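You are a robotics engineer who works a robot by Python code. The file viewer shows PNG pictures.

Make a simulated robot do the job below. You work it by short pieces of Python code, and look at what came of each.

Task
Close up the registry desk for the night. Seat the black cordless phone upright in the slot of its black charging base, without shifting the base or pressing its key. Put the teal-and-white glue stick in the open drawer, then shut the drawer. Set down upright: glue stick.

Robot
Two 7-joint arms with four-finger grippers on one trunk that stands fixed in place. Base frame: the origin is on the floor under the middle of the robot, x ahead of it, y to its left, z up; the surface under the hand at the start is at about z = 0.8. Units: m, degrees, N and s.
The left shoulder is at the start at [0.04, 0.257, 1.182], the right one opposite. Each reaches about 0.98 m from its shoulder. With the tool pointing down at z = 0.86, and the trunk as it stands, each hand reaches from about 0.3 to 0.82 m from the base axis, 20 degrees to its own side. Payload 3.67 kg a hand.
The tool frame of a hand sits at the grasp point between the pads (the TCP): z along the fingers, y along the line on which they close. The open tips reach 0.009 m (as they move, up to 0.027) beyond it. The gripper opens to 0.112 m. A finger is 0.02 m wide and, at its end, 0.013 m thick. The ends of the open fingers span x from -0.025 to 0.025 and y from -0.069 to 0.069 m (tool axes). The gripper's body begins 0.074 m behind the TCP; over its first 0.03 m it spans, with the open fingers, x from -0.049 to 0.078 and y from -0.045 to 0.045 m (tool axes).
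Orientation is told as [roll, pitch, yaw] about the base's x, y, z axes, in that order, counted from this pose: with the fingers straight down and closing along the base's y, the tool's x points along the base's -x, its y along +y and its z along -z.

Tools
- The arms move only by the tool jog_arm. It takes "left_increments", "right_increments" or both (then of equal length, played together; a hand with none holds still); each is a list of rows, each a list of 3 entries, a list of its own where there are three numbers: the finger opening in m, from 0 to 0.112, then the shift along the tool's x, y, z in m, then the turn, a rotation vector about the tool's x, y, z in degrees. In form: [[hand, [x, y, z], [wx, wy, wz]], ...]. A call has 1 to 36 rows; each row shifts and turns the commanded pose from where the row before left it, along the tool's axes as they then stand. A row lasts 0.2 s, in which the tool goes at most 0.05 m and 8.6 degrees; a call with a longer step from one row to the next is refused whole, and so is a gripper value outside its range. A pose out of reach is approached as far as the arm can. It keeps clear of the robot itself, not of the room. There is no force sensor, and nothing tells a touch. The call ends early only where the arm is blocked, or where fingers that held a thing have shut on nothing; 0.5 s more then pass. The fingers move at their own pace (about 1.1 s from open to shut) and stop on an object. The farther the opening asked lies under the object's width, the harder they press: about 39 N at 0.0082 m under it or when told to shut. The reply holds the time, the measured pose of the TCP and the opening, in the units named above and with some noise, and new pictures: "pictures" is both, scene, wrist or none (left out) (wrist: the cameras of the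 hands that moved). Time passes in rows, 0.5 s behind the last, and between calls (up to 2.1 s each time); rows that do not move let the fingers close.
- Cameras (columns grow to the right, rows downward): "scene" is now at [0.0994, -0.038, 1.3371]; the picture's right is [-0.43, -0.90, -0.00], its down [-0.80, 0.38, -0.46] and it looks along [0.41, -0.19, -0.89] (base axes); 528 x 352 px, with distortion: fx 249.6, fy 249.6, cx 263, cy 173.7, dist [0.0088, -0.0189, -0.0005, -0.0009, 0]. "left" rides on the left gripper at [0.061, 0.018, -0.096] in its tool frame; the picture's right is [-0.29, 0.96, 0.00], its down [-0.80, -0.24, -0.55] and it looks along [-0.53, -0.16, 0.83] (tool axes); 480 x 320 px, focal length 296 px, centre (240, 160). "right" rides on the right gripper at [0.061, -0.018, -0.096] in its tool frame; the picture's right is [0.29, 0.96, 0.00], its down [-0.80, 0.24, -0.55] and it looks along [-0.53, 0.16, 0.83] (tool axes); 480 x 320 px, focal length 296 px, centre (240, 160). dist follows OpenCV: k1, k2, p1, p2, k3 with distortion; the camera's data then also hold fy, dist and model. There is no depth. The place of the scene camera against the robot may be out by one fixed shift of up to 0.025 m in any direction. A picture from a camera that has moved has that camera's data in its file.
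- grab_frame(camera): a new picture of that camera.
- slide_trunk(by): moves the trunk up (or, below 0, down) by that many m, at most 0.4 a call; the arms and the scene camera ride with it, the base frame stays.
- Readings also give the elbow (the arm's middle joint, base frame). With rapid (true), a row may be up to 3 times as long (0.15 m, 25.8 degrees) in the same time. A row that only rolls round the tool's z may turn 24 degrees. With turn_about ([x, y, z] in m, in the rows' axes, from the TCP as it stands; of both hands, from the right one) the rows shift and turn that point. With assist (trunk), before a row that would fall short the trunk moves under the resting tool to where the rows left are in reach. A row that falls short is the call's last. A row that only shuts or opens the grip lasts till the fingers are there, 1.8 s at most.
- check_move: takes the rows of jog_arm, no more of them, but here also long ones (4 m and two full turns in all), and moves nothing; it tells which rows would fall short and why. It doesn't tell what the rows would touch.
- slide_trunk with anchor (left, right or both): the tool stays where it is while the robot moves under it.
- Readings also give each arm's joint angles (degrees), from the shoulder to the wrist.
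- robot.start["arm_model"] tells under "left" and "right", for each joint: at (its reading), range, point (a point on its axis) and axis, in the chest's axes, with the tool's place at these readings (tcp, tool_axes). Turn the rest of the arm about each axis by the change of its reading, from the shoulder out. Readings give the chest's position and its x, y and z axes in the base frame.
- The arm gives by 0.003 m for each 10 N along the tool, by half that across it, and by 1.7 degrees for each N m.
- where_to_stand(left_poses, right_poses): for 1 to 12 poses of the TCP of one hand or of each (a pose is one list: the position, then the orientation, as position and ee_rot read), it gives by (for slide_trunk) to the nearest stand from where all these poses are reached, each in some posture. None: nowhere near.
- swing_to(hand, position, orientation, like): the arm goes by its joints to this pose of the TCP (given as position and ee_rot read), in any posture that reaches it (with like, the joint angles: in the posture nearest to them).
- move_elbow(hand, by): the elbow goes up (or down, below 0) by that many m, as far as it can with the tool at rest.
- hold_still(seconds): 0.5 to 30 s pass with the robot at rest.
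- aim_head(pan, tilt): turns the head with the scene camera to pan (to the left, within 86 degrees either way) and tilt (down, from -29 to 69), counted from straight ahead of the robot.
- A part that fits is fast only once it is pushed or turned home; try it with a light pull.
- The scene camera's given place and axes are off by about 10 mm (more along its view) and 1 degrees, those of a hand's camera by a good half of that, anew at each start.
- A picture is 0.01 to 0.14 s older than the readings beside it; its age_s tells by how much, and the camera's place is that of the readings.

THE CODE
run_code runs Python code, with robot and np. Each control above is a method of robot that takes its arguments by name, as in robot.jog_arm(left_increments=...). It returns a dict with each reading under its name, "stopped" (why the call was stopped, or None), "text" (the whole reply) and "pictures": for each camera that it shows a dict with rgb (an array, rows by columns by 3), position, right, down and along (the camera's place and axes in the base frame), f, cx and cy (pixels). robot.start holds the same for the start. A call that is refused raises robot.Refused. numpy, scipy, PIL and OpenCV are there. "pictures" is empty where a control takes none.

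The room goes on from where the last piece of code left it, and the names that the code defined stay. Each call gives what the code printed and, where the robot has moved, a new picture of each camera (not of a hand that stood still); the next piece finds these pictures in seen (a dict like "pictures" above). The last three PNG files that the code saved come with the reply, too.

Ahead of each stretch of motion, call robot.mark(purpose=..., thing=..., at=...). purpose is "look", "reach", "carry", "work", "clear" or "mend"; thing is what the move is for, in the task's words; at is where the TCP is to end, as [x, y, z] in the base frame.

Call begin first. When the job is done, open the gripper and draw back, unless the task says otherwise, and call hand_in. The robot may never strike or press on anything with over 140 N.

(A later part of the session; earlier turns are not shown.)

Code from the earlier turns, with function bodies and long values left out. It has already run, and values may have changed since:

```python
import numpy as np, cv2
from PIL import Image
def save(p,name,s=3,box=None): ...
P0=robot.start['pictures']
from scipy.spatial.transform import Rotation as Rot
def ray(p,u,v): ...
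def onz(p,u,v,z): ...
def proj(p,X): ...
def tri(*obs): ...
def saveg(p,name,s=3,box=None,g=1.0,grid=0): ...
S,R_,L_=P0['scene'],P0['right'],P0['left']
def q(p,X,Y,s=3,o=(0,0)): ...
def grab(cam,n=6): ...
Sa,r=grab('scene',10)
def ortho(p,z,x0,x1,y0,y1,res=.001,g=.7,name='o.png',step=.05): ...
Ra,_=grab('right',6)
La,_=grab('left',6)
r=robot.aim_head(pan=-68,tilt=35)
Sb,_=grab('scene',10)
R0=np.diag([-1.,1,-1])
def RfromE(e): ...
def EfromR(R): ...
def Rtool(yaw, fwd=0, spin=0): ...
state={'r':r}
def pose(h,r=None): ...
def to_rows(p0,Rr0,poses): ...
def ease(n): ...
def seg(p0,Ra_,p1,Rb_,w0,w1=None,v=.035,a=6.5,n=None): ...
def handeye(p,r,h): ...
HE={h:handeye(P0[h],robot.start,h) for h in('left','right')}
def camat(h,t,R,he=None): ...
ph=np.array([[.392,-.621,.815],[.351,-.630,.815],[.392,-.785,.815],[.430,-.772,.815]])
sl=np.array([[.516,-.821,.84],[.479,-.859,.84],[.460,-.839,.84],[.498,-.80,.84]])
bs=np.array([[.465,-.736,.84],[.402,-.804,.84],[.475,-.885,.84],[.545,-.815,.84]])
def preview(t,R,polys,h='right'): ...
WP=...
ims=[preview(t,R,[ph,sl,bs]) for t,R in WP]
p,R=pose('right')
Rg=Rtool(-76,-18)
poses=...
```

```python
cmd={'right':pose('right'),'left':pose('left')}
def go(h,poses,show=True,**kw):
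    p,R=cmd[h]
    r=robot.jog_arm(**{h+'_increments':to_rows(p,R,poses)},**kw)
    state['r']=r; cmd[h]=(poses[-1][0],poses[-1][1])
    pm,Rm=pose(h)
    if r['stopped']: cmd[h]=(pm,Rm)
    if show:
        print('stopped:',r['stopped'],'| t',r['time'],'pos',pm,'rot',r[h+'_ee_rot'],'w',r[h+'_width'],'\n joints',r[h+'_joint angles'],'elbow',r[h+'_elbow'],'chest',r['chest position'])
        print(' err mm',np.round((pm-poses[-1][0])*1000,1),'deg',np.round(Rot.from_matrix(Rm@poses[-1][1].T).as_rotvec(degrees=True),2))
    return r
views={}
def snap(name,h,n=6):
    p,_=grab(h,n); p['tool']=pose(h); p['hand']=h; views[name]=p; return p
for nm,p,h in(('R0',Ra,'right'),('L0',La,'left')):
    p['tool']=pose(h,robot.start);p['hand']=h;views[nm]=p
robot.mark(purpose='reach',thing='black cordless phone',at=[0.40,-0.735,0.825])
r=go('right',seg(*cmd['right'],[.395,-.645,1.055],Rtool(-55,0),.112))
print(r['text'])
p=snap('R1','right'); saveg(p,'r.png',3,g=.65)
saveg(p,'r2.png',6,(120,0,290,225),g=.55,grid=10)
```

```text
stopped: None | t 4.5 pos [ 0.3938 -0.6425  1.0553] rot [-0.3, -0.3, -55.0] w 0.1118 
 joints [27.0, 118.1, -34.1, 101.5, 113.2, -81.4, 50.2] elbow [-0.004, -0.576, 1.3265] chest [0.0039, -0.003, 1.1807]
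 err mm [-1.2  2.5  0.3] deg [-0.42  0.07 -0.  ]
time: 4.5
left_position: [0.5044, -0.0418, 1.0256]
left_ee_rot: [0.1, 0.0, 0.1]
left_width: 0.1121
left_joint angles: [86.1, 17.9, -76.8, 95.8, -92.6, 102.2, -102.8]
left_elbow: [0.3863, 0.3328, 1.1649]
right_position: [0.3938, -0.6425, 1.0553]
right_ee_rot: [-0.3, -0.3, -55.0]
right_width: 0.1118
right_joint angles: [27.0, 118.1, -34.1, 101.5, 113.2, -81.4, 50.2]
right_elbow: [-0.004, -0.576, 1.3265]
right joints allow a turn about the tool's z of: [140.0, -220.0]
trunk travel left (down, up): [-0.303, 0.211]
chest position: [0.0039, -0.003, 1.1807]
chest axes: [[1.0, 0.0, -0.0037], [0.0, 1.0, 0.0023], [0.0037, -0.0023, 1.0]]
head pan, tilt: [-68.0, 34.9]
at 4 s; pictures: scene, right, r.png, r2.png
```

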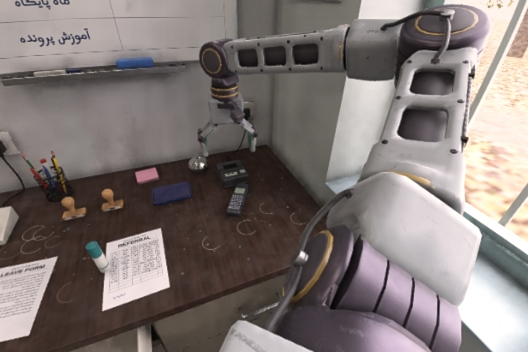

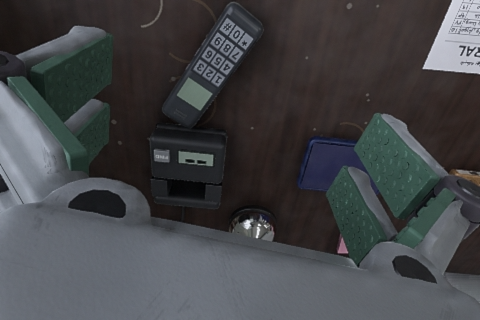

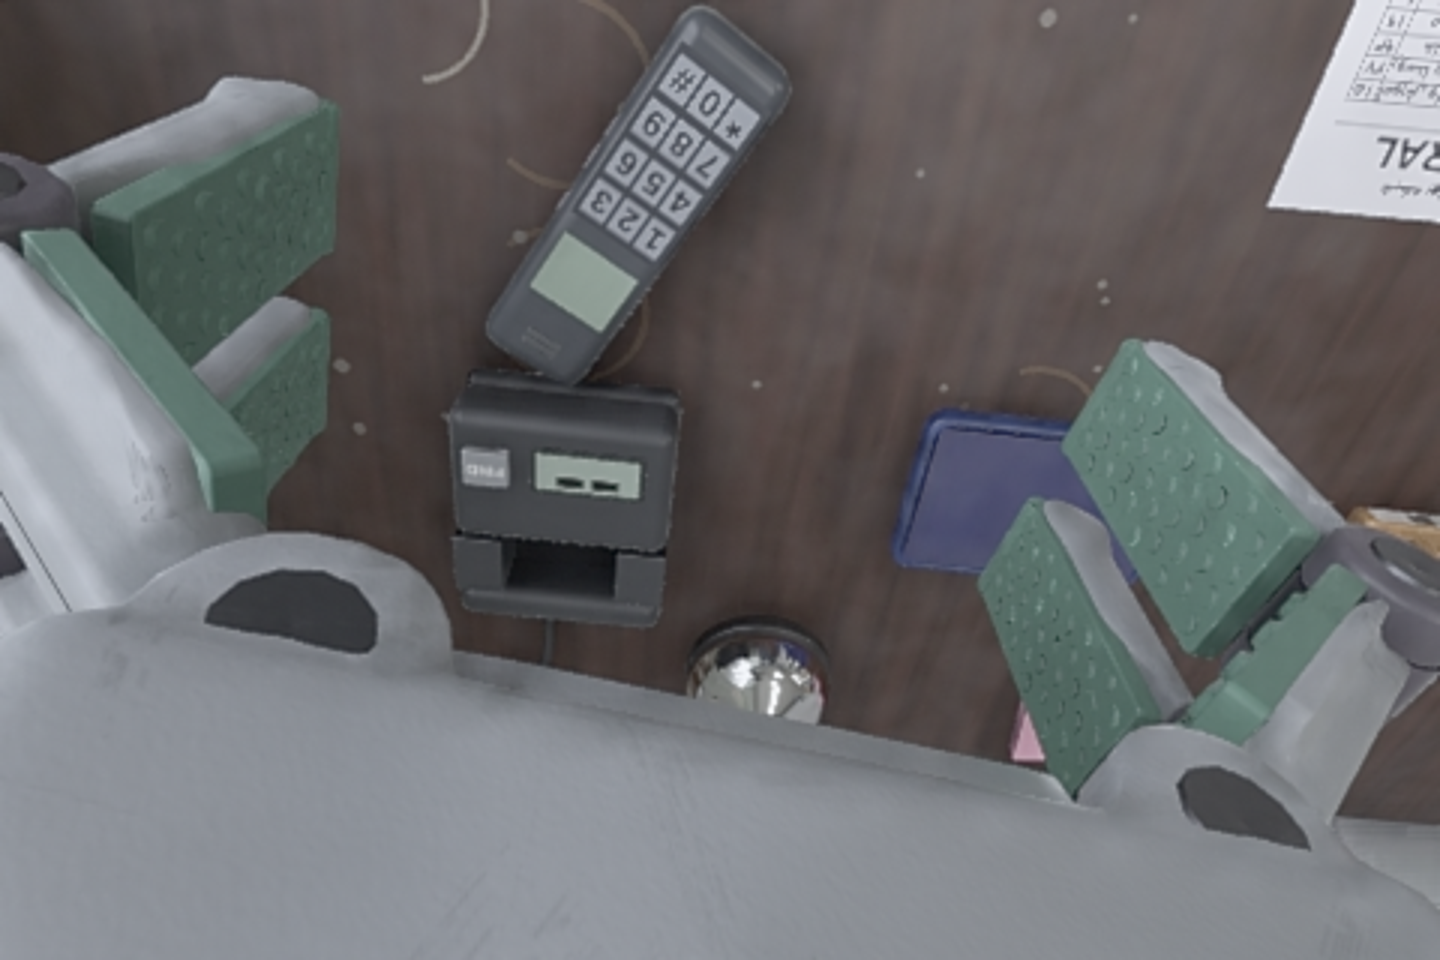

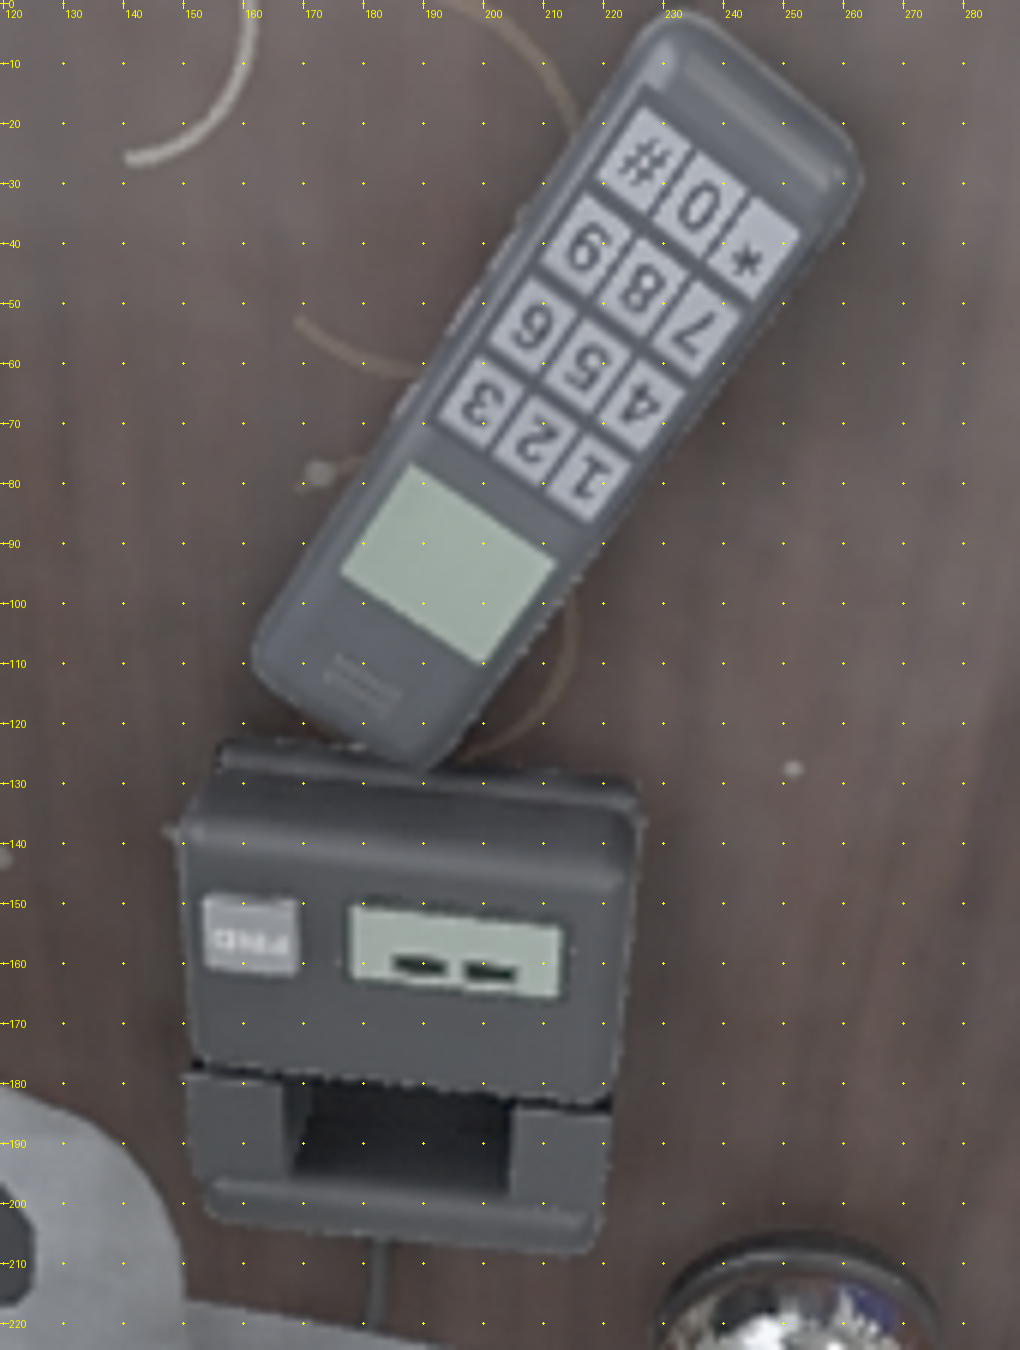

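```python
R1=views['R1']
def toolfromcam(p,h):
    o,C=HE[h]; Cw=np.stack([p['right'],p['down'],p['along']],1); R=Rot.from_matrix(Cw@C.T).as_matrix(); return p['position']-R@o,R
t,R=toolfromcam(R1,'right');print(t,EfromR(R))
t,R=toolfromcam(seen['right'],'right');print(t,EfromR(R))
o=(120,0)
disp=[(410,462),(558,563),(483,665),(340,570)]
dS=[(437.8,86.8),(427.6,80),(433.2,75),(443.4,82)]
for a,b in zip(disp,dS): print('phone disp',tri(q(R1,*a,6,o),(Sa,*b)))
for a,b in zip([(350,905),(562,926),(560,997),(351,976)],[(446.7,60.7),(430.3,56.7),(431,52.3),(447.3,56.3)]): print('base disp',tri(q(R1,*a,6,o),(Sa,*b)))
print('base disp R0',tri(q(R1,562,926,6,o),q(R_,218,82)))
print('paper',tri(q(R1,1268,206),q(R_,757,370)))
print('dot',tri(q(R1,1048,18),q(R_,755,136)),tri(q(R1,756,384),q(R_,372,143)),tri(q(R1,920,174),q(R_,612,135)))
for z in(.81,.82):
    print(z,[onz(*q(R1,*a,6,o),z) for a in[(645,104),(801,236),(591,522),(437,415)]])
```

```text
[ 0.3926 -0.6449  1.0547] [ -0.1875  -0.142  -54.9346]
[ 0.3926 -0.6449  1.0547] [ -0.1875  -0.142  -54.9346]
phone disp (array([ 0.3848, -0.7208,  0.8171]), [array([-5. , -2.7]), array([-2. , -1.1])])
phone disp (array([ 0.4166, -0.7105,  0.8199]), [array([-4.4, -2.7]), array([-1.7, -1.2])])
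phone disp (array([ 0.4228, -0.7349,  0.8237]), [array([-4.1, -2.5]), array([-1.6, -1.1])])
phone disp (array([ 0.3911, -0.7456,  0.8199]), [array([-5.2, -2.6]), array([-2.1, -1.1])])
base disp (array([ 0.4382, -0.7827,  0.8463]), [array([-4.8, -2.7]), array([-1.9, -1.3])])
base disp (array([ 0.4695, -0.7508,  0.8472]), [array([-3.1, -2.3]), array([-1.1, -1.1])])
base disp (array([ 0.4802, -0.7601,  0.8517]), [array([-3. , -2.3]), array([-1.1, -1.2])])
base disp (array([ 0.4488, -0.7917,  0.8509]), [array([-4.7, -2.8]), array([-1.8, -1.3])])
base disp R0 (array([ 0.4715, -0.7503,  0.8529]), [array([-2.1,  1.2]), array([2.7, 1.2])])
paper (array([ 0.5442, -0.507 ,  0.8199]), [array([-0.3,  0.6]), array([ 0.4, -0.2])])
dot (array([ 0.434 , -0.5444,  0.8322]), [array([-0.1,  0.5]), array([ 0.3, -0.2])]) (array([ 0.4917, -0.7054,  0.8076]), [array([-1.1,  1. ]), array([1.6, 0.3])]) (array([ 0.4509, -0.6022,  0.8319]), [array([-0.4,  0.8]), array([ 0.6, -0.2])])
0.81 [array([ 0.371 , -0.6447,  0.81  ]), array([ 0.4052, -0.6364,  0.81  ]), array([ 0.4223, -0.7011,  0.81  ]), array([ 0.3881, -0.7105,  0.81  ])]
0.82 [array([ 0.3702, -0.6435,  0.82  ]), array([ 0.4034, -0.6354,  0.82  ]), array([ 0.42  , -0.6982,  0.82  ]), array([ 0.3868, -0.7074,  0.82  ])]
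at 4 s; pictures: none, as the robot has not moved
```

```python
def snap(name,h,n=6):
    p,_=grab(h,n); p['tool']=toolfromcam(p,h); p['hand']=h; views[name]=p; print(name,'tool',p['tool'][0],EfromR(p['tool'][1])); return p
for k,p in views.items(): p['tool']=toolfromcam(p,p['hand'])
Sc,_=grab('scene',6)
r=go('right',seg(*cmd['right'],[.409,-.725,.965],Rtool(-75,-3),.112))
p=snap('R2','right'); saveg(p,'r.png',3,g=.65)
saveg(p,'r2.png',6,(165,0,335,250),g=.55,grid=10)
```

```text
stopped: None | t 5.8 pos [ 0.4059 -0.7221  0.9662] rot [0.1, 3.1, -75.1] w 0.1118 
 joints [19.9, 107.4, -36.0, 85.0, 110.8, -78.0, 59.2] elbow [0.0335, -0.599, 1.2711] chest [0.004, -0.0032, 1.1807]
 err mm [-3.1  2.9  1.2] deg [ 0.12 -0.07 -0.11]
R2 tool [ 0.4036 -0.7229  0.9651] [  0.3986   3.0908 -75.1548]
at 6 s; pictures: scene, right, r.png, r2.png
```

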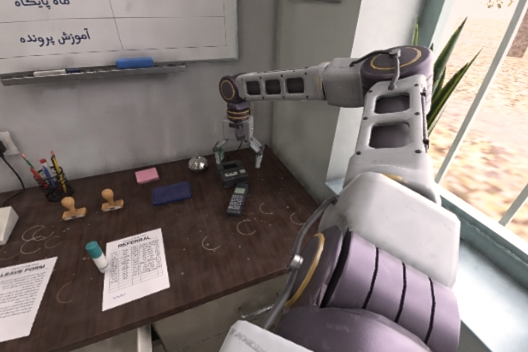

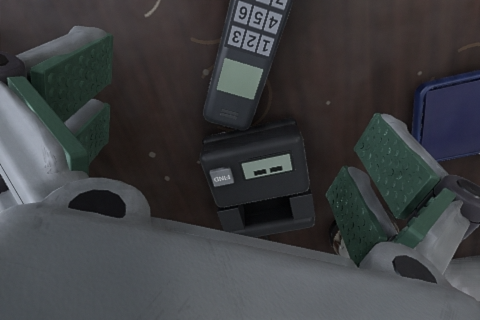

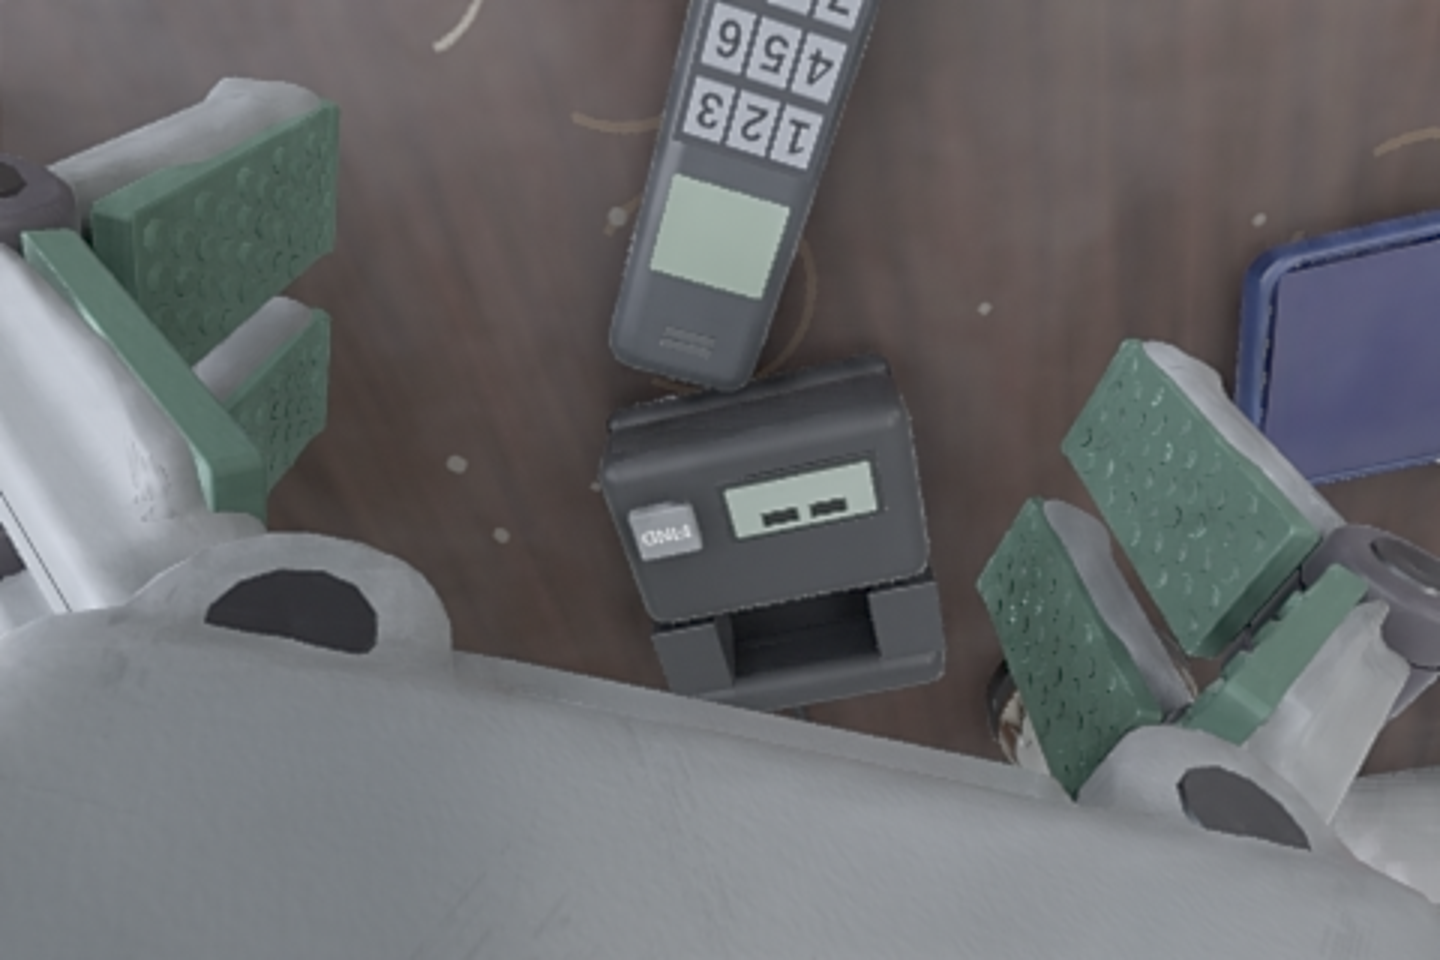

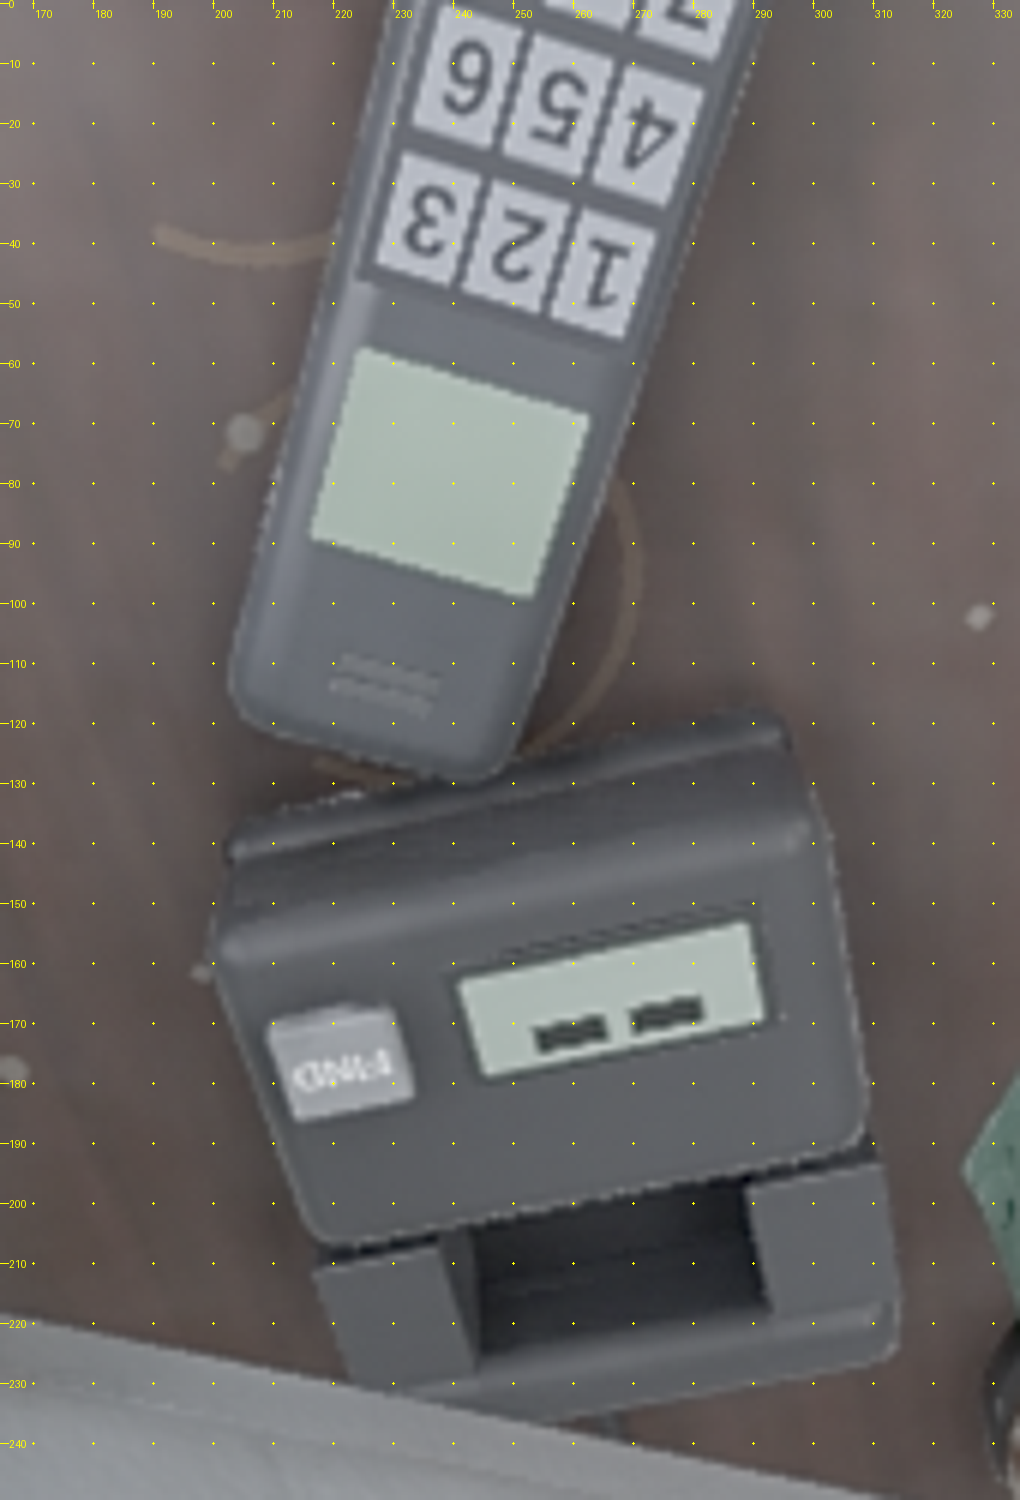

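```python
from scipy.optimize import least_squares
views['Sa']=Sa;views['Sb']=Sb; Sa['hand']=Sb['hand']='scene'
def gray(p): return np.asarray(p['rgb'],np.float32).mean(2)
def dot(v,X,Y,s=3,o=(0,0),rad=4):
    g=gray(views[v]);u,w=X/s-.5+o[0],Y/s-.5+o[1]
    for _ in range(3):
        pt=cv2.getRectSubPix(g,(2*rad+1,2*rad+1),(float(u),float(w)))
        m=np.median(pt); wt=np.clip(pt-m-.3*(pt[rad-1:rad+2,rad-1:rad+2].max()-m),0,None)
        yy,xx=np.mgrid[-rad:rad+1,-rad:rad+1]; wt=wt*(xx**2+yy**2<=rad*rad)
        u+=(wt*xx).sum()/wt.sum();w+=(wt*yy).sum()/wt.sum()
    return (v,u,w,.25)
def man(v,X,Y,s=3,o=(0,0),sg=.5): return (v,X/s-.5+o[0],Y/s-.5+o[1],sg)
m1=lambda X,Y,sg=.35:man('R1',X,Y,6,(120,0),sg)
m2=lambda X,Y,sg=.35:man('R2',X,Y,6,(165,0),sg)
F={}
F['dA']=[dot('R0',755,136),dot('R1',1048,18),dot('Sa',1038,323,rad=3),dot('Sb',553,746,rad=3)]
F['dB']=[dot('R0',372,143),dot('R1',756,384),dot('R2',984,309),dot('Sa',1216,209,rad=3)]
F['dC']=[dot('R0',612,135),dot('R1',920,174)]
F['dD']=[dot('R0',790,189),dot('R1',1133,19)]
F['dE']=[dot('R0',644,321,rad=2),dot('R1',1102,285,rad=3)]
F['dF']=[dot('R0',637,333,rad=2),dot('R1',1105,300,rad=3)]
F['dG']=[dot('R0',495,285,rad=3),dot('R1',943,387,rad=3),dot('R2',1259,219)]
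F['dH']=[dot('R0',594,370,rad=3),dot('R1',1097,369,rad=2)]
F['dI']=[m1(319,473),m2(245,433)]
F['dJ']=[dot('R1',342,366),dot('R2',457,464,rad=6),dot('Sa',1411,251,rad=3)]
F['dK']=[dot('R1',360,429),dot('R2',502,536,rad=5),dot('Sa',1407,228,rad=3)]
F['dL']=[dot('R0',1060,137),dot('Sa',1004,380,rad=3),dot('Sb',548,820,rad=3)]
F['dM']=[dot('R0',860,50,rad=5),dot('Sa',1108,348,rad=2),dot('Sb',622,733,rad=2)]
F['dr1']=[man('R1',424,79),man('R2',435,47)]
F['dr2']=[man('R1',508,160),man('R2',573,117)]
F['dr3']=[man('R0',552,325),man('R1',1021,372),man('R2',1375,154)]
F['drefTR']=[man('R0',757,370),man('R1',1268,206),man('Sa',1008,230),man('Sb',483,684)]
F['drefTL']=[man('R0',872,549),man('Sa',868,197),man('Sb',321,717)]
F['drefBR']=[man('R0',1134,174),man('Sa',961,390),man('Sb',511,861)]
F['drefBL']=[man('L0',224,327),man('Sa',803,347),man('Sb',306,934)]
F['dlvBR']=[man('L0',563,466),man('Sa',659,307),man('Sb',89,1005)]
F['dlvBL']=[man('L0',841,603),man('Sa',527,258)]
F['dlvTL']=[man('L0',630,833),man('Sa',633,131)]
F['dlvTR']=[man('R0',942,663),man('Sa',757,168),man('Sb',174,770)]
F['card1']=[man('Sa',440,467),man('L0',1067,242)]
F['card2']=[man('Sa',555,508),man('L0',856,118),man('R0',1389,422)]
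F['card3']=[man('Sa',673,538),man('L0',614,9),man('R0',1350,290)]
for i,(a,b,c) in enumerate(zip(disp,[(357,346),(591,415),(532,599),(310,538)],dS)): F['pd%d'%i]=[m1(*a),m2(*b),('Sa',*c,.6)]
F['pk3']=[m1(437,415),m2(373,265)];F['pk1']=[m1(591,522),m2(624,340)]
F['pk6']=[m1(488,334),m2(411,121)];F['pk4']=[m1(685,391),m2(706,88)]
for i,(a,b,c) in enumerate(zip([(350,905),(562,926),(560,997),(351,976)],[(457,982),(748,920),(766,1019),(483,1078)],[(446.7,60.7),(430.3,56.7),(431,52.3),(447.3,56.3)])): F['bd%d'%i]=[m1(*a),m2(*b),('Sa',*c,.6)]
F['slFR']=[m1(283,1084,.6),m2(437,1243,.6)]
F['slFL']=[m1(514,1106,.6),m2(748,1187,.6)]
F['sideFR']=[m1(184,1075,.6),m2(312,1268,.6)]
F['sideFL']=[m1(612,1114,.6),m2(880,1163,.6)]
F['slBL']=[m1(508,1194,.8),m2(772,1310,.8)]
F['slBR']=[m1(286,1175,.8),m2(476,1368,.8)]
CAMS=['right','left','scene']
def corr(p,c):
    C=np.stack([p['right'],p['down'],p['along']],1); C=Rot.from_matrix(C).as_matrix()
    C2=C@Rot.from_rotvec(c[3:6]).as_matrix()
    d=dict(p); d.update(position=p['position']+C@c[:3],right=C2[:,0],down=C2[:,1],along=C2[:,2]); return d
def BA(F,verbose=True,planes={'d':.0005,'pd':.0003,'pk':.0003,'bd':.002,'card':.001}):
    names=list(F); vs=sorted({o[0] for n in names for o in F[n]})
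    X0=np.array([tri(*[(views[v],u,w) for v,u,w,s in F[n]])[0] for n in names])
    byv={v:[(i,o[1],o[2],o[3]) for i,n in enumerate(names) for o in F[n] if o[0]==v] for v in vs}
    byv={v:np.array(a) for v,a in byv.items()}
    def unpack(x):
        c=x[:18].reshape(3,6); e=x[18:18+6*len(vs)].reshape(-1,6); X=x[18+6*len(vs):].reshape(-1,3)
        cams={v:corr(views[v],c[CAMS.index(views[v]['hand'])]+e[i]) for i,v in enumerate(vs)}
        return c,e,X,cams
    def res(x):
        c,e,X,cams=unpack(x); out=[]
        for v in vs:
            a=byv[v]; out.append(((proj(cams[v],X[a[:,0].astype(int)])-a[:,1:3])/a[:,3:4]).ravel())
        out.append((c/np.array([[.004]*3+[.008]*3]*2+[[.012]*3+[.017]*3])).ravel())
        for i,v in enumerate(vs): out.append(e[i]/(np.array([.0003]*3+[.001]*3)*(3 if views[v]['hand']=='scene' else 1)))
        for k,s in planes.items():
            z=X[[i for i,n in enumerate(names) if n.startswith(k)],2]
            if len(z): out.append((z-z.mean())/s)
        return np.concatenate(out)
    s=least_squares(res,np.r_[np.zeros(18+6*len(vs)),X0.ravel()],loss='soft_l1',f_scale=2,x_scale=.001)
    c,e,X,cams=unpack(s.x); sd=np.sqrt(np.diag(np.linalg.inv(s.jac.T@s.jac)))
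    print('cost',s.cost,'n',len(s.fun)-len(s.x))
    for i,k in enumerate(CAMS): print(k,np.round(c[i,:3]*1e3,1),np.round(np.degrees(c[i,3:]),2),'sd',np.round(sd[6*i:6*i+3]*1e3,1),np.round(np.degrees(sd[6*i+3:6*i+6]),2))
    sdX=sd[18+6*len(vs):].reshape(-1,3)
    if verbose:
        for i,n in enumerate(names): print(n,X[i],np.round(sdX[i]*1e3,1),[round(float(np.linalg.norm(proj(cams[v],X[i])[0]-[u,w])),1) for v,u,w,_ in F[n]])
    return dict(zip(names,X)),cams,dict(zip(CAMS,c))
PX,CV,CC=BA(F)
```

```text
cost 534.9457088716603 n 138
right [ 4.   1.8 -6. ] [-1.21 -0.54 -0.22] sd [1.3 2.4 2.9] [0.19 0.19 0.22]
left [ 3.5 -5.3 -1.9] [0.65 0.31 0.27] sd [3.  3.4 2.8] [0.34 0.35 0.25]
scene [ 2.8 -8.6  7.7] [-0.46 -0.3  -1.19] sd [2.8 3.3 3.4] [0.24 0.21 0.23]
dA [ 0.455  -0.5362  0.7793] [1.3 1.  4.4] [0.7, 0.2, 21.4, 21.9]
dB [ 0.5087 -0.7146  0.7889] [1.4 1.3 3.6] [0.1, 0.2, 0.1, 0.1]
dC [ 0.4719 -0.6039  0.7889] [1.1 1.  3.6] [0.1, 0.1]
dD [ 0.4716 -0.5135  0.7889] [1.2 1.  3.6] [0.1, 0.1]
dE [ 0.5613 -0.5666  0.7888] [1.4 1.3 3.6] [0.1, 0.1]
dF [ 0.5692 -0.5688  0.7888] [1.5 1.3 3.6] [0.1, 0.1]
dG [ 0.5638 -0.6464  0.7891] [1.5 1.3 3.6] [0.2, 0.1, 0.2]
dH [ 0.5985 -0.5859  0.7888] [1.6 1.4 3.6] [0.1, 0.1]
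dI [ 0.3898 -0.7511  0.7889] [1.1 1.3 3.6] [0.2, 0.1]
dJ [ 0.3819 -0.8617  0.789 ] [1.4 1.8 3.6] [0.2, 0.1, 0.2]
dK [ 0.409  -0.8828  0.7889] [1.5 2.  3.6] [0.2, 0.1, 0.1]
dL [ 0.4109 -0.398   0.7889] [1.2 1.  3.5] [0.1, 0.2, 0.5]
dM [ 0.4029 -0.5036  0.7891] [1.  0.9 3.5] [0.2, 0.1, 0.6]
dr1 [ 0.323  -0.7354  0.7889] [1.  1.2 3.6] [0.3, 0.2]
dr2 [ 0.3647 -0.7319  0.7889] [1.  1.2 3.6] [0.2, 0.1]
dr3 [ 0.5783 -0.6142  0.7889] [1.6 1.3 3.6] [0.3, 0.1, 0.1]
drefTR [ 0.5712 -0.4988  0.789 ] [1.6 1.4 3.6] [0.3, 0.2, 0.2, 0.4]
drefTL [ 0.6731 -0.3897  0.7893] [2.2 2.  3.6] [0.7, 0.5, 4.3]
drefBR [ 0.4159 -0.3553  0.7889] [1.5 1.3 3.6] [0.2, 0.4, 0.5]
drefBL [ 0.5191 -0.2445  0.7888] [2.2 1.9 3.6] [0.1, 0.6, 0.2]
dlvBR [ 0.6186 -0.1407  0.7889] [2.7 2.2 3.6] [0.2, 0.2, 0.3]
dlvBL [ 0.7311 -0.0422  0.7888] [3.6 2.8 3.6] [0.2, 0.4]
dlvTL [ 0.8689 -0.2008  0.7889] [4.3 3.1 3.6] [0.1, 0.2]
dlvTR [ 0.7574 -0.3008  0.7889] [2.7 2.3 3.6] [0.6, 0.5, 0.5]
card1 [0.6528 0.1279 0.6224] [4.1 4.1 5.1] [0.1, 0.0]
card2 [0.5526 0.0269 0.6224] [3.2 3.2 5. ] [0.1, 0.0, 0.0]
card3 [ 0.4679 -0.077   0.6224] [2.7 2.5 4.9] [0.3, 0.1, 0.0]
pd0 [ 0.396  -0.7245  0.8156] [1.1 1.2 3.6] [0.0, 0.0, 0.2]
pd1 [ 0.4292 -0.7155  0.8156] [1.2 1.2 3.6] [0.3, 0.2, 0.2]
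pd2 [ 0.4367 -0.7428  0.8157] [1.3 1.3 3.6] [0.1, 0.1, 0.4]
pd3 [ 0.4036 -0.7517  0.8156] [1.2 1.3 3.6] [0.2, 0.1, 0.1]
pk3 [ 0.3926 -0.7142  0.815 ] [1.1 1.1 3.7] [0.0, 0.0]
pk1 [ 0.4273 -0.7047  0.815 ] [1.2 1.1 3.7] [0.0, 0.0]
pk6 [ 0.3878 -0.6962  0.815 ] [1.  1.  3.7] [0.4, 0.2]
pk4 [ 0.4186 -0.6731  0.815 ] [1.1 1.  3.7] [0.3, 0.2]
bd0 [ 0.4555 -0.7956  0.836 ] [1.6 1.9 4. ] [0.1, 0.1, 0.0]
bd1 [ 0.488  -0.7631  0.8356] [1.7 1.6 4. ] [0.2, 0.1, 0.3]
bd2 [ 0.5015 -0.7762  0.836 ] [1.9 1.8 4. ] [0.3, 0.2, 0.3]
bd3 [ 0.4686 -0.8088  0.8366] [1.8 2.1 4.1] [0.2, 0.1, 0.3]
slFR [ 0.4824 -0.846   0.8323] [14.9 25.2 33.6] [0.2, 0.2]
slFL [ 0.5173 -0.8034  0.8391] [ 6.7  6.8 11.4] [0.1, 0.1]
sideFR [ 0.4671 -0.8639  0.8305] [ 56.6 120.6 148.1] [0.2, 0.2]
sideFL [ 0.5372 -0.7912  0.8328] [6.1 5.1 9.6] [0.4, 0.3]
slBL [ 0.535  -0.8212  0.8424] [ 9.6  9.8 14.5] [0.4, 0.3]
slBR [ 0.4947 -0.8533  0.8494] [15.6 24.7 29.8] [0.4, 0.3]
at 6 s; pictures: none, as the robot has not moved
```

```python
F['dA']=F['dA'][:2];F['drefTL']=F['drefTL'][:2]
R2=views['R2']
saveg(R2,'a.png',8,(20,20,130,180),g=.6,grid=10)
saveg(R2,'b.png',8,(315,105,450,275),g=.6,grid=10)
for cam in (R2,CV['R2']):
    t,R=R2['tool']
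    print([np.round(proj(cam,t+R@np.array([x,y,.009]))[0],1) for y in(-.056,.056) for x in(.025,.005,-.005,-.025)])
```

```text
[array([98.1, 49.4]), array([ 96.4, 102.1]), array([ 95.7, 124.9]), array([ 94.4, 164.8]), array([386.9, 133. ]), array([361.6, 171.7]), array([350.5, 188.7]), array([330.7, 219.1])]
[array([97.6, 42.5]), array([96.6, 93.1]), array([ 96.2, 115. ]), array([ 95.4, 153.3]), array([374.9, 123.6]), array([351.2, 161.1]), array([340.8, 177.6]), array([322.2, 207. ])]
at 6 s; pictures: a.png, b.png
```

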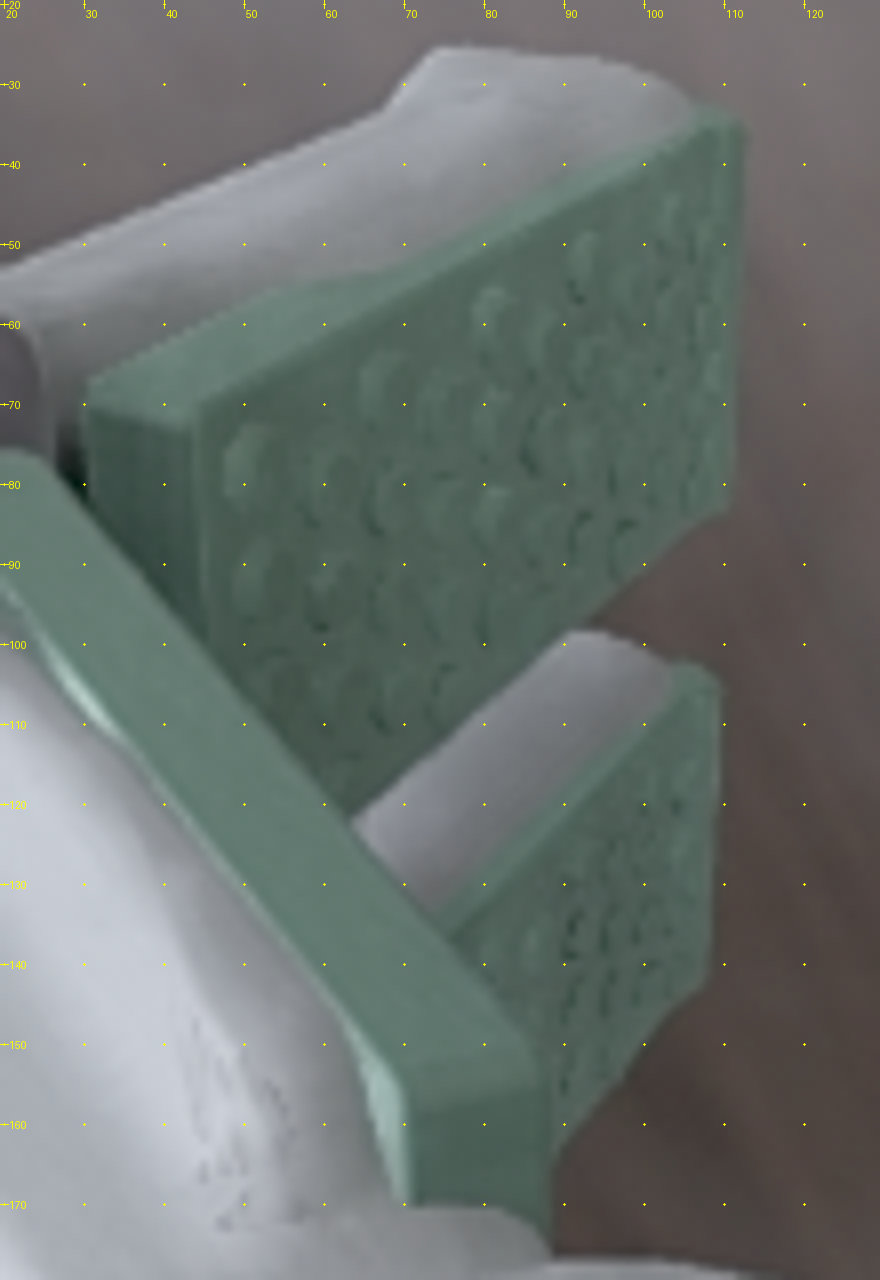

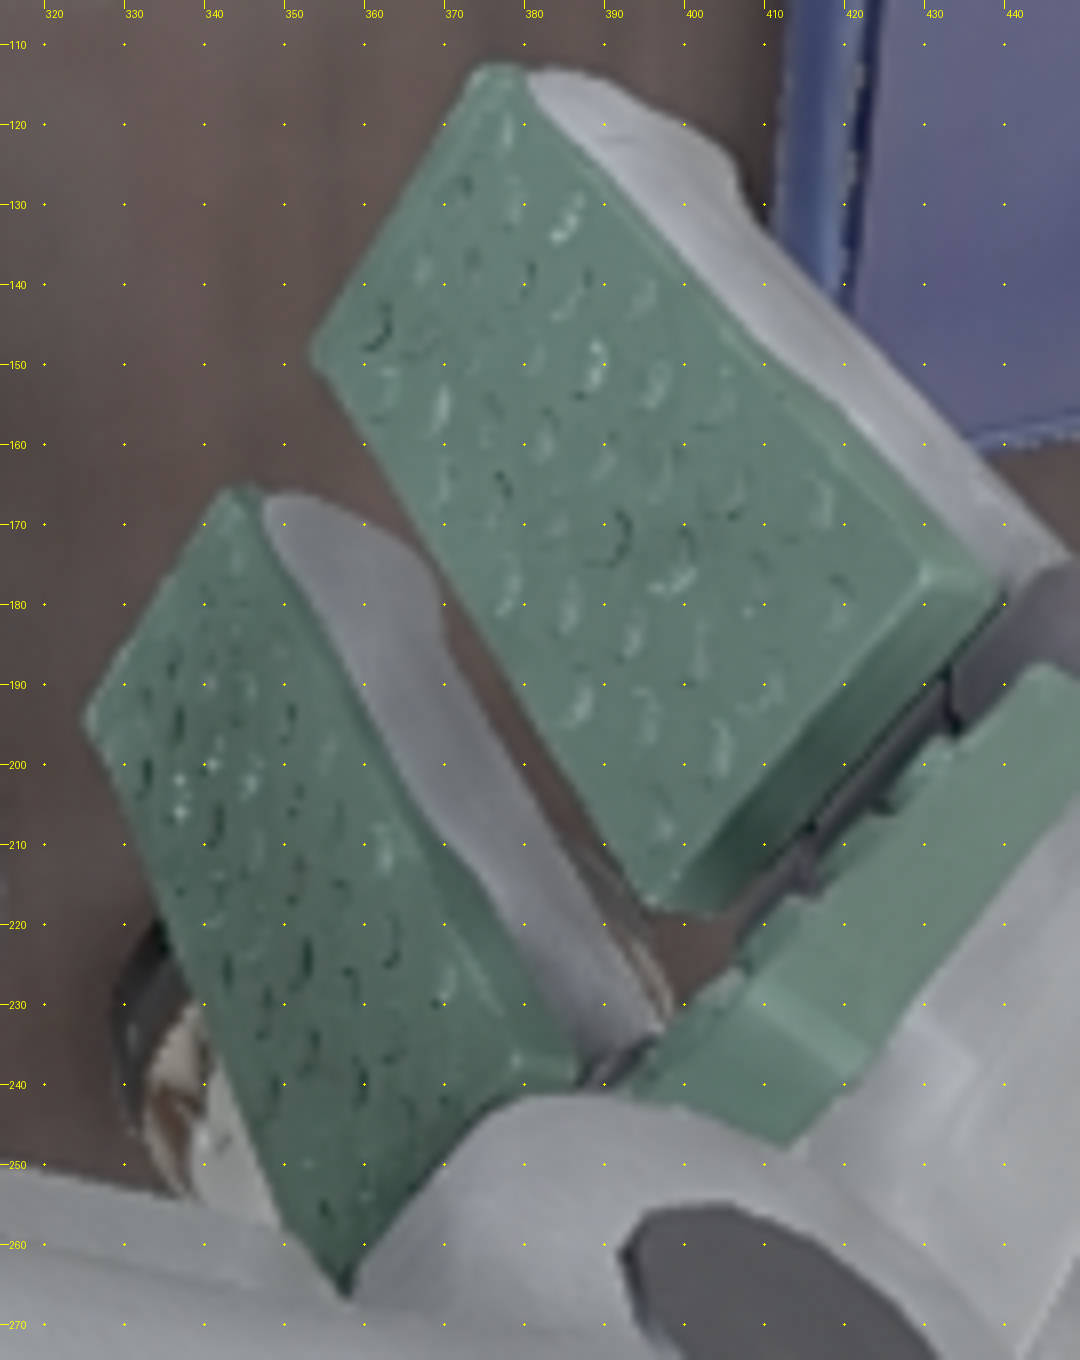

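```python
tipuv=np.array([(112.6,35.5),(110.8,82.5),(109.5,104.5),(107.7,142),(373.8,113.3),(353,148.5),(342.3,166),(324.8,194.3)])
baseuv=np.array([(44,71.5),(430,176),(395.5,217.3),(379,237),(357.5,267)])
camT=camat('right',np.zeros(3),np.eye(3))
def padres(c,m):
    x1,x2,y1,z1,y2,z2,x3,x4=m
    T=np.array([[x,y,z1] for y in(-y1,y1) for x in(x1,x2,-x2,-x1)])
    B=np.array([[x3,-y2,z2]]+[[x,y2,z2] for x in(x3,x4,-x4,-x3)])
    cam=corr(camT,c)
    return np.r_[((proj(cam,T)-tipuv)/.6).ravel(),((proj(cam,B)-baseuv)/.9).ravel(),(x1-.025)/.0006,(x2-.005)/.001,(y1-.056)/.0015,(z1-.009)/.004,(y2-.056)/.001,(x3-.025)/.0006,(x4-.005)/.001]
m0=np.array([.025,.005,.056,.009,.056,-.025,.025,.005])
s=least_squares(lambda x:np.r_[padres(x[:6],x[6:]),x[:6]/np.array([.006]*3+[.015]*3)],np.r_[np.zeros(6),m0],x_scale=.001)
sd=np.sqrt(np.diag(np.linalg.inv(s.jac.T@s.jac)))
print(s.x[:3]*1e3,np.degrees(s.x[3:6]),s.x[6:],s.cost);print(sd[:3]*1e3,np.degrees(sd[3:6]));print(np.round(s.fun,1))
import inspect
def BA(F,verbose=True,planes={'d':.0005,'pd':.0003,'pk':.0003,'bd':.002,'card':.001},extra=None):
    names=list(F); vs=sorted({o[0] for n in names for o in F[n]})
    X0=np.array([PX[n] if n in PX else tri(*[(corr(views[v],CC[views[v]['hand']]),u,w) for v,u,w,s in F[n]])[0] for n in names])
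    byv={v:np.array([(i,o[1],o[2],o[3]) for i,n in enumerate(names) for o in F[n] if o[0]==v]) for v in vs}
    k0=26+6*len(vs)
    def unpack(x):
        c=x[:18].reshape(3,6); e=x[26:k0].reshape(-1,6); X=x[k0:].reshape(-1,3)
        cams={v:corr(views[v],c[CAMS.index(views[v]['hand'])]+e[i]) for i,v in enumerate(vs)}
        return c,e,X,cams
    def res(x):
        c,e,X,cams=unpack(x); out=[padres(c[0],x[18:26])]
        for v in vs:
            a=byv[v]; out.append(((proj(cams[v],X[a[:,0].astype(int)])-a[:,1:3])/a[:,3:4]).ravel())
        out.append((c/np.array([[.004]*3+[.01]*3]*2+[[.012]*3+[.017]*3])).ravel())
        for i,v in enumerate(vs): out.append(e[i]/(np.array([.0003]*3+[.001]*3)*(3 if views[v]['hand']=='scene' else 1)))
        for k,s in planes.items():
            z=X[[i for i,n in enumerate(names) if n.startswith(k)],2]
            if len(z): out.append((z-z.mean())/s)
        return np.concatenate(out)
    s=least_squares(res,np.r_[np.concatenate([CC[k] for k in CAMS]),m0,np.zeros(6*len(vs)),X0.ravel()],loss='soft_l1',f_scale=2,x_scale=.001)
    c,e,X,cams=unpack(s.x); sd=np.sqrt(np.diag(np.linalg.inv(s.jac.T@s.jac)))
    print('cost',s.cost,'n',len(s.fun)-len(s.x),'pad',s.x[18:26])
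    for i,k in enumerate(CAMS): print(k,np.round(c[i,:3]*1e3,1),np.round(np.degrees(c[i,3:]),2),'sd',np.round(sd[6*i:6*i+3]*1e3,1),np.round(np.degrees(sd[6*i+3:6*i+6]),2))
    for i,v in enumerate(vs): print(' ',v,np.round(e[i,:3]*1e3,1),np.round(np.degrees(e[i,3:]),2))
    sdX=sd[k0:].reshape(-1,3)
    if verbose:
        for i,n in enumerate(names):
            if not n.startswith('d') or n in('dI','drefTR'): print(n,X[i],np.round(sdX[i]*1e3,1),[round(float(np.linalg.norm(proj(cams[v],X[i])[0]-[u,w])),1) for v,u,w,_ in F[n]])
    return dict(zip(names,X)),cams,dict(zip(CAMS,c))
F['slFR'].append(('Sa',452,51.8,.7));F['slFL'].append(('Sa',433.5,47.3,.7));F['slBL'].append(('Sa',434.5,42,.7));F['slBR'].append(('Sa',452.7,46,.7));F['sideFR'].append(('Sa',459.7,53.7,.7))
PX,CV,CC=BA(F)
```

```text
[ 0.227   7.3358 -7.4852] [-0.1611 -0.2128  0.0168] [ 0.0244  0.0052  0.0559  0.0136  0.0574 -0.0312  0.024   0.0052] 12.33873041323972
[0.6205 2.0212 3.0044] [0.376  0.2379 0.0914]
[ 1.  -0.2 -0.3  0.1 -0.2  0.8 -0.5 -0.6  0.4 -0.5 -0.6  0.3  0.  -0.2
  0.6  0.3 -0.1  0.4 -0.  -0.1  0.9 -0.4  1.2 -0.3 -2.7  0.3 -1.   0.2
 -0.1  1.1  1.4 -1.7  0.2  0.   1.2 -1.2 -0.2 -0.2  0. ]
cost 43.33173034942716 n 167 pad [ 0.0246  0.0053  0.0561  0.0141  0.0578 -0.0303  0.0245  0.0053]
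right [ 0.6  5.6 -7.7] [-0.79 -0.38 -0.04] sd [0.3 1.8 2.6] [0.13 0.12 0.07]
left [ 1.7 -3.5 -2.9] [0.77 0.07 0.28] sd [2.9 2.9 2.7] [0.34 0.36 0.22]
scene [ 2.1 -7.8  9.7] [-0.29 -0.17 -1.05] sd [2.4 3.1 3.3] [0.24 0.2  0.16]
  L0 [ 0. -0. -0.] [0.01 0.   0.  ]
  R0 [ 0.1 -0.  -0.1] [-0.    0.01  0.04]
  R1 [ 0.  -0.1 -0.4] [0.01 0.   0.  ]
  R2 [0.1 0.1 0.7] [-0.02 -0.01 -0.02]
  Sa [ 0.9 -0.5 -0.4] [ 0.08  0.15 -0.02]
  Sb [-0.9  0.4  0.4] [-0.09 -0.16 -0.01]
dI [ 0.3881 -0.7522  0.7923] [0.6 1.  3.2] [0.2, 0.1]
drefTR [ 0.5701 -0.5005  0.7922] [1.3 0.8 3.2] [0.1, 0.1, 0.1, 0.1]
card1 [0.6497 0.1225 0.6286] [3.  3.9 4.6] [0.1, 0.1]
card2 [0.5504 0.0229 0.6286] [2.1 3.  4.5] [0.1, 0.1, 0.1]
card3 [ 0.4662 -0.0799  0.6285] [1.6 2.3 4.4] [0.3, 0.2, 0.2]
pd0 [ 0.3945 -0.7262  0.8176] [0.6 0.9 3.3] [0.1, 0.1, 0.4]
pd1 [ 0.4278 -0.7172  0.8176] [0.7 0.9 3.3] [0.4, 0.3, 0.3]
pd2 [ 0.4352 -0.7446  0.8177] [0.7 1.  3.3] [0.2, 0.1, 0.5]
pd3 [ 0.4021 -0.7534  0.8176] [0.6 1.  3.3] [0.1, 0.1, 0.2]
pk3 [ 0.391  -0.7157  0.8182] [0.6 0.9 3.4] [0.1, 0.1]
pk1 [ 0.4257 -0.7062  0.8183] [0.7 0.8 3.4] [0.0, 0.0]
pk6 [ 0.3862 -0.6977  0.8182] [0.5 0.8 3.4] [0.3, 0.2]
pk4 [ 0.417  -0.6747  0.8183] [0.7 0.7 3.4] [0.3, 0.2]
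bd0 [ 0.4539 -0.7975  0.8379] [1.  1.6 3.7] [0.1, 0.1, 0.1]
bd1 [ 0.4866 -0.7651  0.8375] [1.2 1.3 3.6] [0.2, 0.1, 0.4]
bd2 [ 0.4999 -0.7781  0.8379] [1.4 1.4 3.7] [0.3, 0.2, 0.4]
bd3 [ 0.4669 -0.8105  0.8386] [1.2 1.8 3.8] [0.2, 0.1, 0.4]
slFR [ 0.4805 -0.8475  0.8343] [2.  3.3 5. ] [0.2, 0.2, 0.1]
slFL [ 0.5198 -0.8096  0.8338] [2.2 2.4 4.6] [0.3, 0.2, 0.1]
sideFR [ 0.4645 -0.8637  0.8343] [1.8 3.7 5.1] [0.2, 0.2, 0.1]
sideFL [ 0.5357 -0.7932  0.8344] [5.8 4.8 9.3] [0.5, 0.4]
slBL [ 0.5391 -0.8292  0.835 ] [2.8 3.1 4.9] [0.5, 0.6, 0.5]
slBR [ 0.5006 -0.8674  0.8359] [2.6 4.1 5.3] [0.5, 0.5, 0.3]
at 6 s; pictures: none, as the robot has not moved
```

```python
from PIL import ImageDraw
def overlay(p,name,polys,s=6,box=None,lo=0,hi=255,g=.6,cols=('yellow','cyan','red','lime','magenta')):
    a=np.clip((np.asarray(p['rgb'],float)-lo)/(hi-lo),0,1)**g
    im=Image.fromarray((a*255).astype(np.uint8))
    if box is None: box=(0,0,im.width,im.height)
    im=im.crop(box); im=im.resize((im.width*s,im.height*s),Image.BICUBIC); d=ImageDraw.Draw(im)
    for i,pl in enumerate(polys):
        uv=(proj(p,np.array(pl))-box[:2]+.5)*s
        d.line([tuple(x) for x in uv],fill=cols[i%len(cols)])
    if name: im.save(name)
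    return im
slot=np.array([PX[k] for k in('slFR','slFL','slBL','slBR','slFR')])
vert=[[x,x-[0,0,.035]] for x in slot[:4]]
a=overlay(CV['R2'],None,[],9,(210,180,320,242),5,70,.8);b=overlay(CV['R2'],None,[slot]+vert,9,(210,180,320,242),5,70,.8)
Image.fromarray(np.vstack([a,b])).save('a.png')
a=overlay(CV['R1'],None,[],11,(143,168,228,215),5,70,.8);b=overlay(CV['R0'],None,[slot]+vert,11,(0,0,85,65),5,90,.8)
Image.fromarray(np.vstack([a,b])).save('b.png')
pc=np.mean([PX['pd%d'%i] for i in range(4)],0)
kp=[onz(CV['R1'],*m1(*a)[1:3],.8178) for a in[(645,104),(801,236),(591,522),(437,415)]]
ax=pc-(kp[0]+kp[1])/2;ax[2]=0;ax/=np.linalg.norm(ax);print('phone disp centre',pc,'az',np.degrees(np.arctan2(ax[1],ax[0])))
lat=np.cross([0,0,1],ax)
def rect(p,c,e1,e2,r1,r2,res=.0002,lo=0,hi=150,g=.7,step=.01):
    a=np.arange(r1[1],r1[0],-res);b=np.arange(r2[1],r2[0],-res);A,B=np.meshgrid(a,b,indexing='ij')
    uv=proj(p,c+A.reshape(-1,1)*e1+B.reshape(-1,1)*e2).reshape(A.shape+(2,)).astype(np.float32)
    im=cv2.remap((np.clip((np.asarray(p['rgb'],float)-lo)/(hi-lo),0,1)**g*255).astype(np.uint8),uv[...,0],uv[...,1],cv2.INTER_CUBIC)
    for x in np.arange(np.ceil(r1[0]/step)*step,r1[1],step):
        cv2.putText(im,'%.0f'%(x*1e3),(0,int(round((r1[1]-x)/res))+4),0,.4,(255,255,0))
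        for y in np.arange(np.ceil(r2[0]/step)*step,r2[1],step): cv2.circle(im,(int(round((r2[1]-y)/res)),int(round((r1[1]-x)/res))),1,(255,255,0),-1)
    for y in np.arange(np.ceil(r2[0]/step)*step,r2[1],step): cv2.putText(im,'%.0f'%(y*1e3),(int((r2[1]-y)/res)-10,12),0,.4,(255,255,0))
    return im
Image.fromarray(np.hstack([rect(CV[v],pc-[0,0,.003],ax,lat,(-.125,.085),(-.05,.06)) for v in('R1','R2','Sa')])).save('o.png')
```

```text
phone disp centre [ 0.4149 -0.7354  0.8176] az -75.36394359472068
at 6 s; pictures: a.png, b.png, o.png
```

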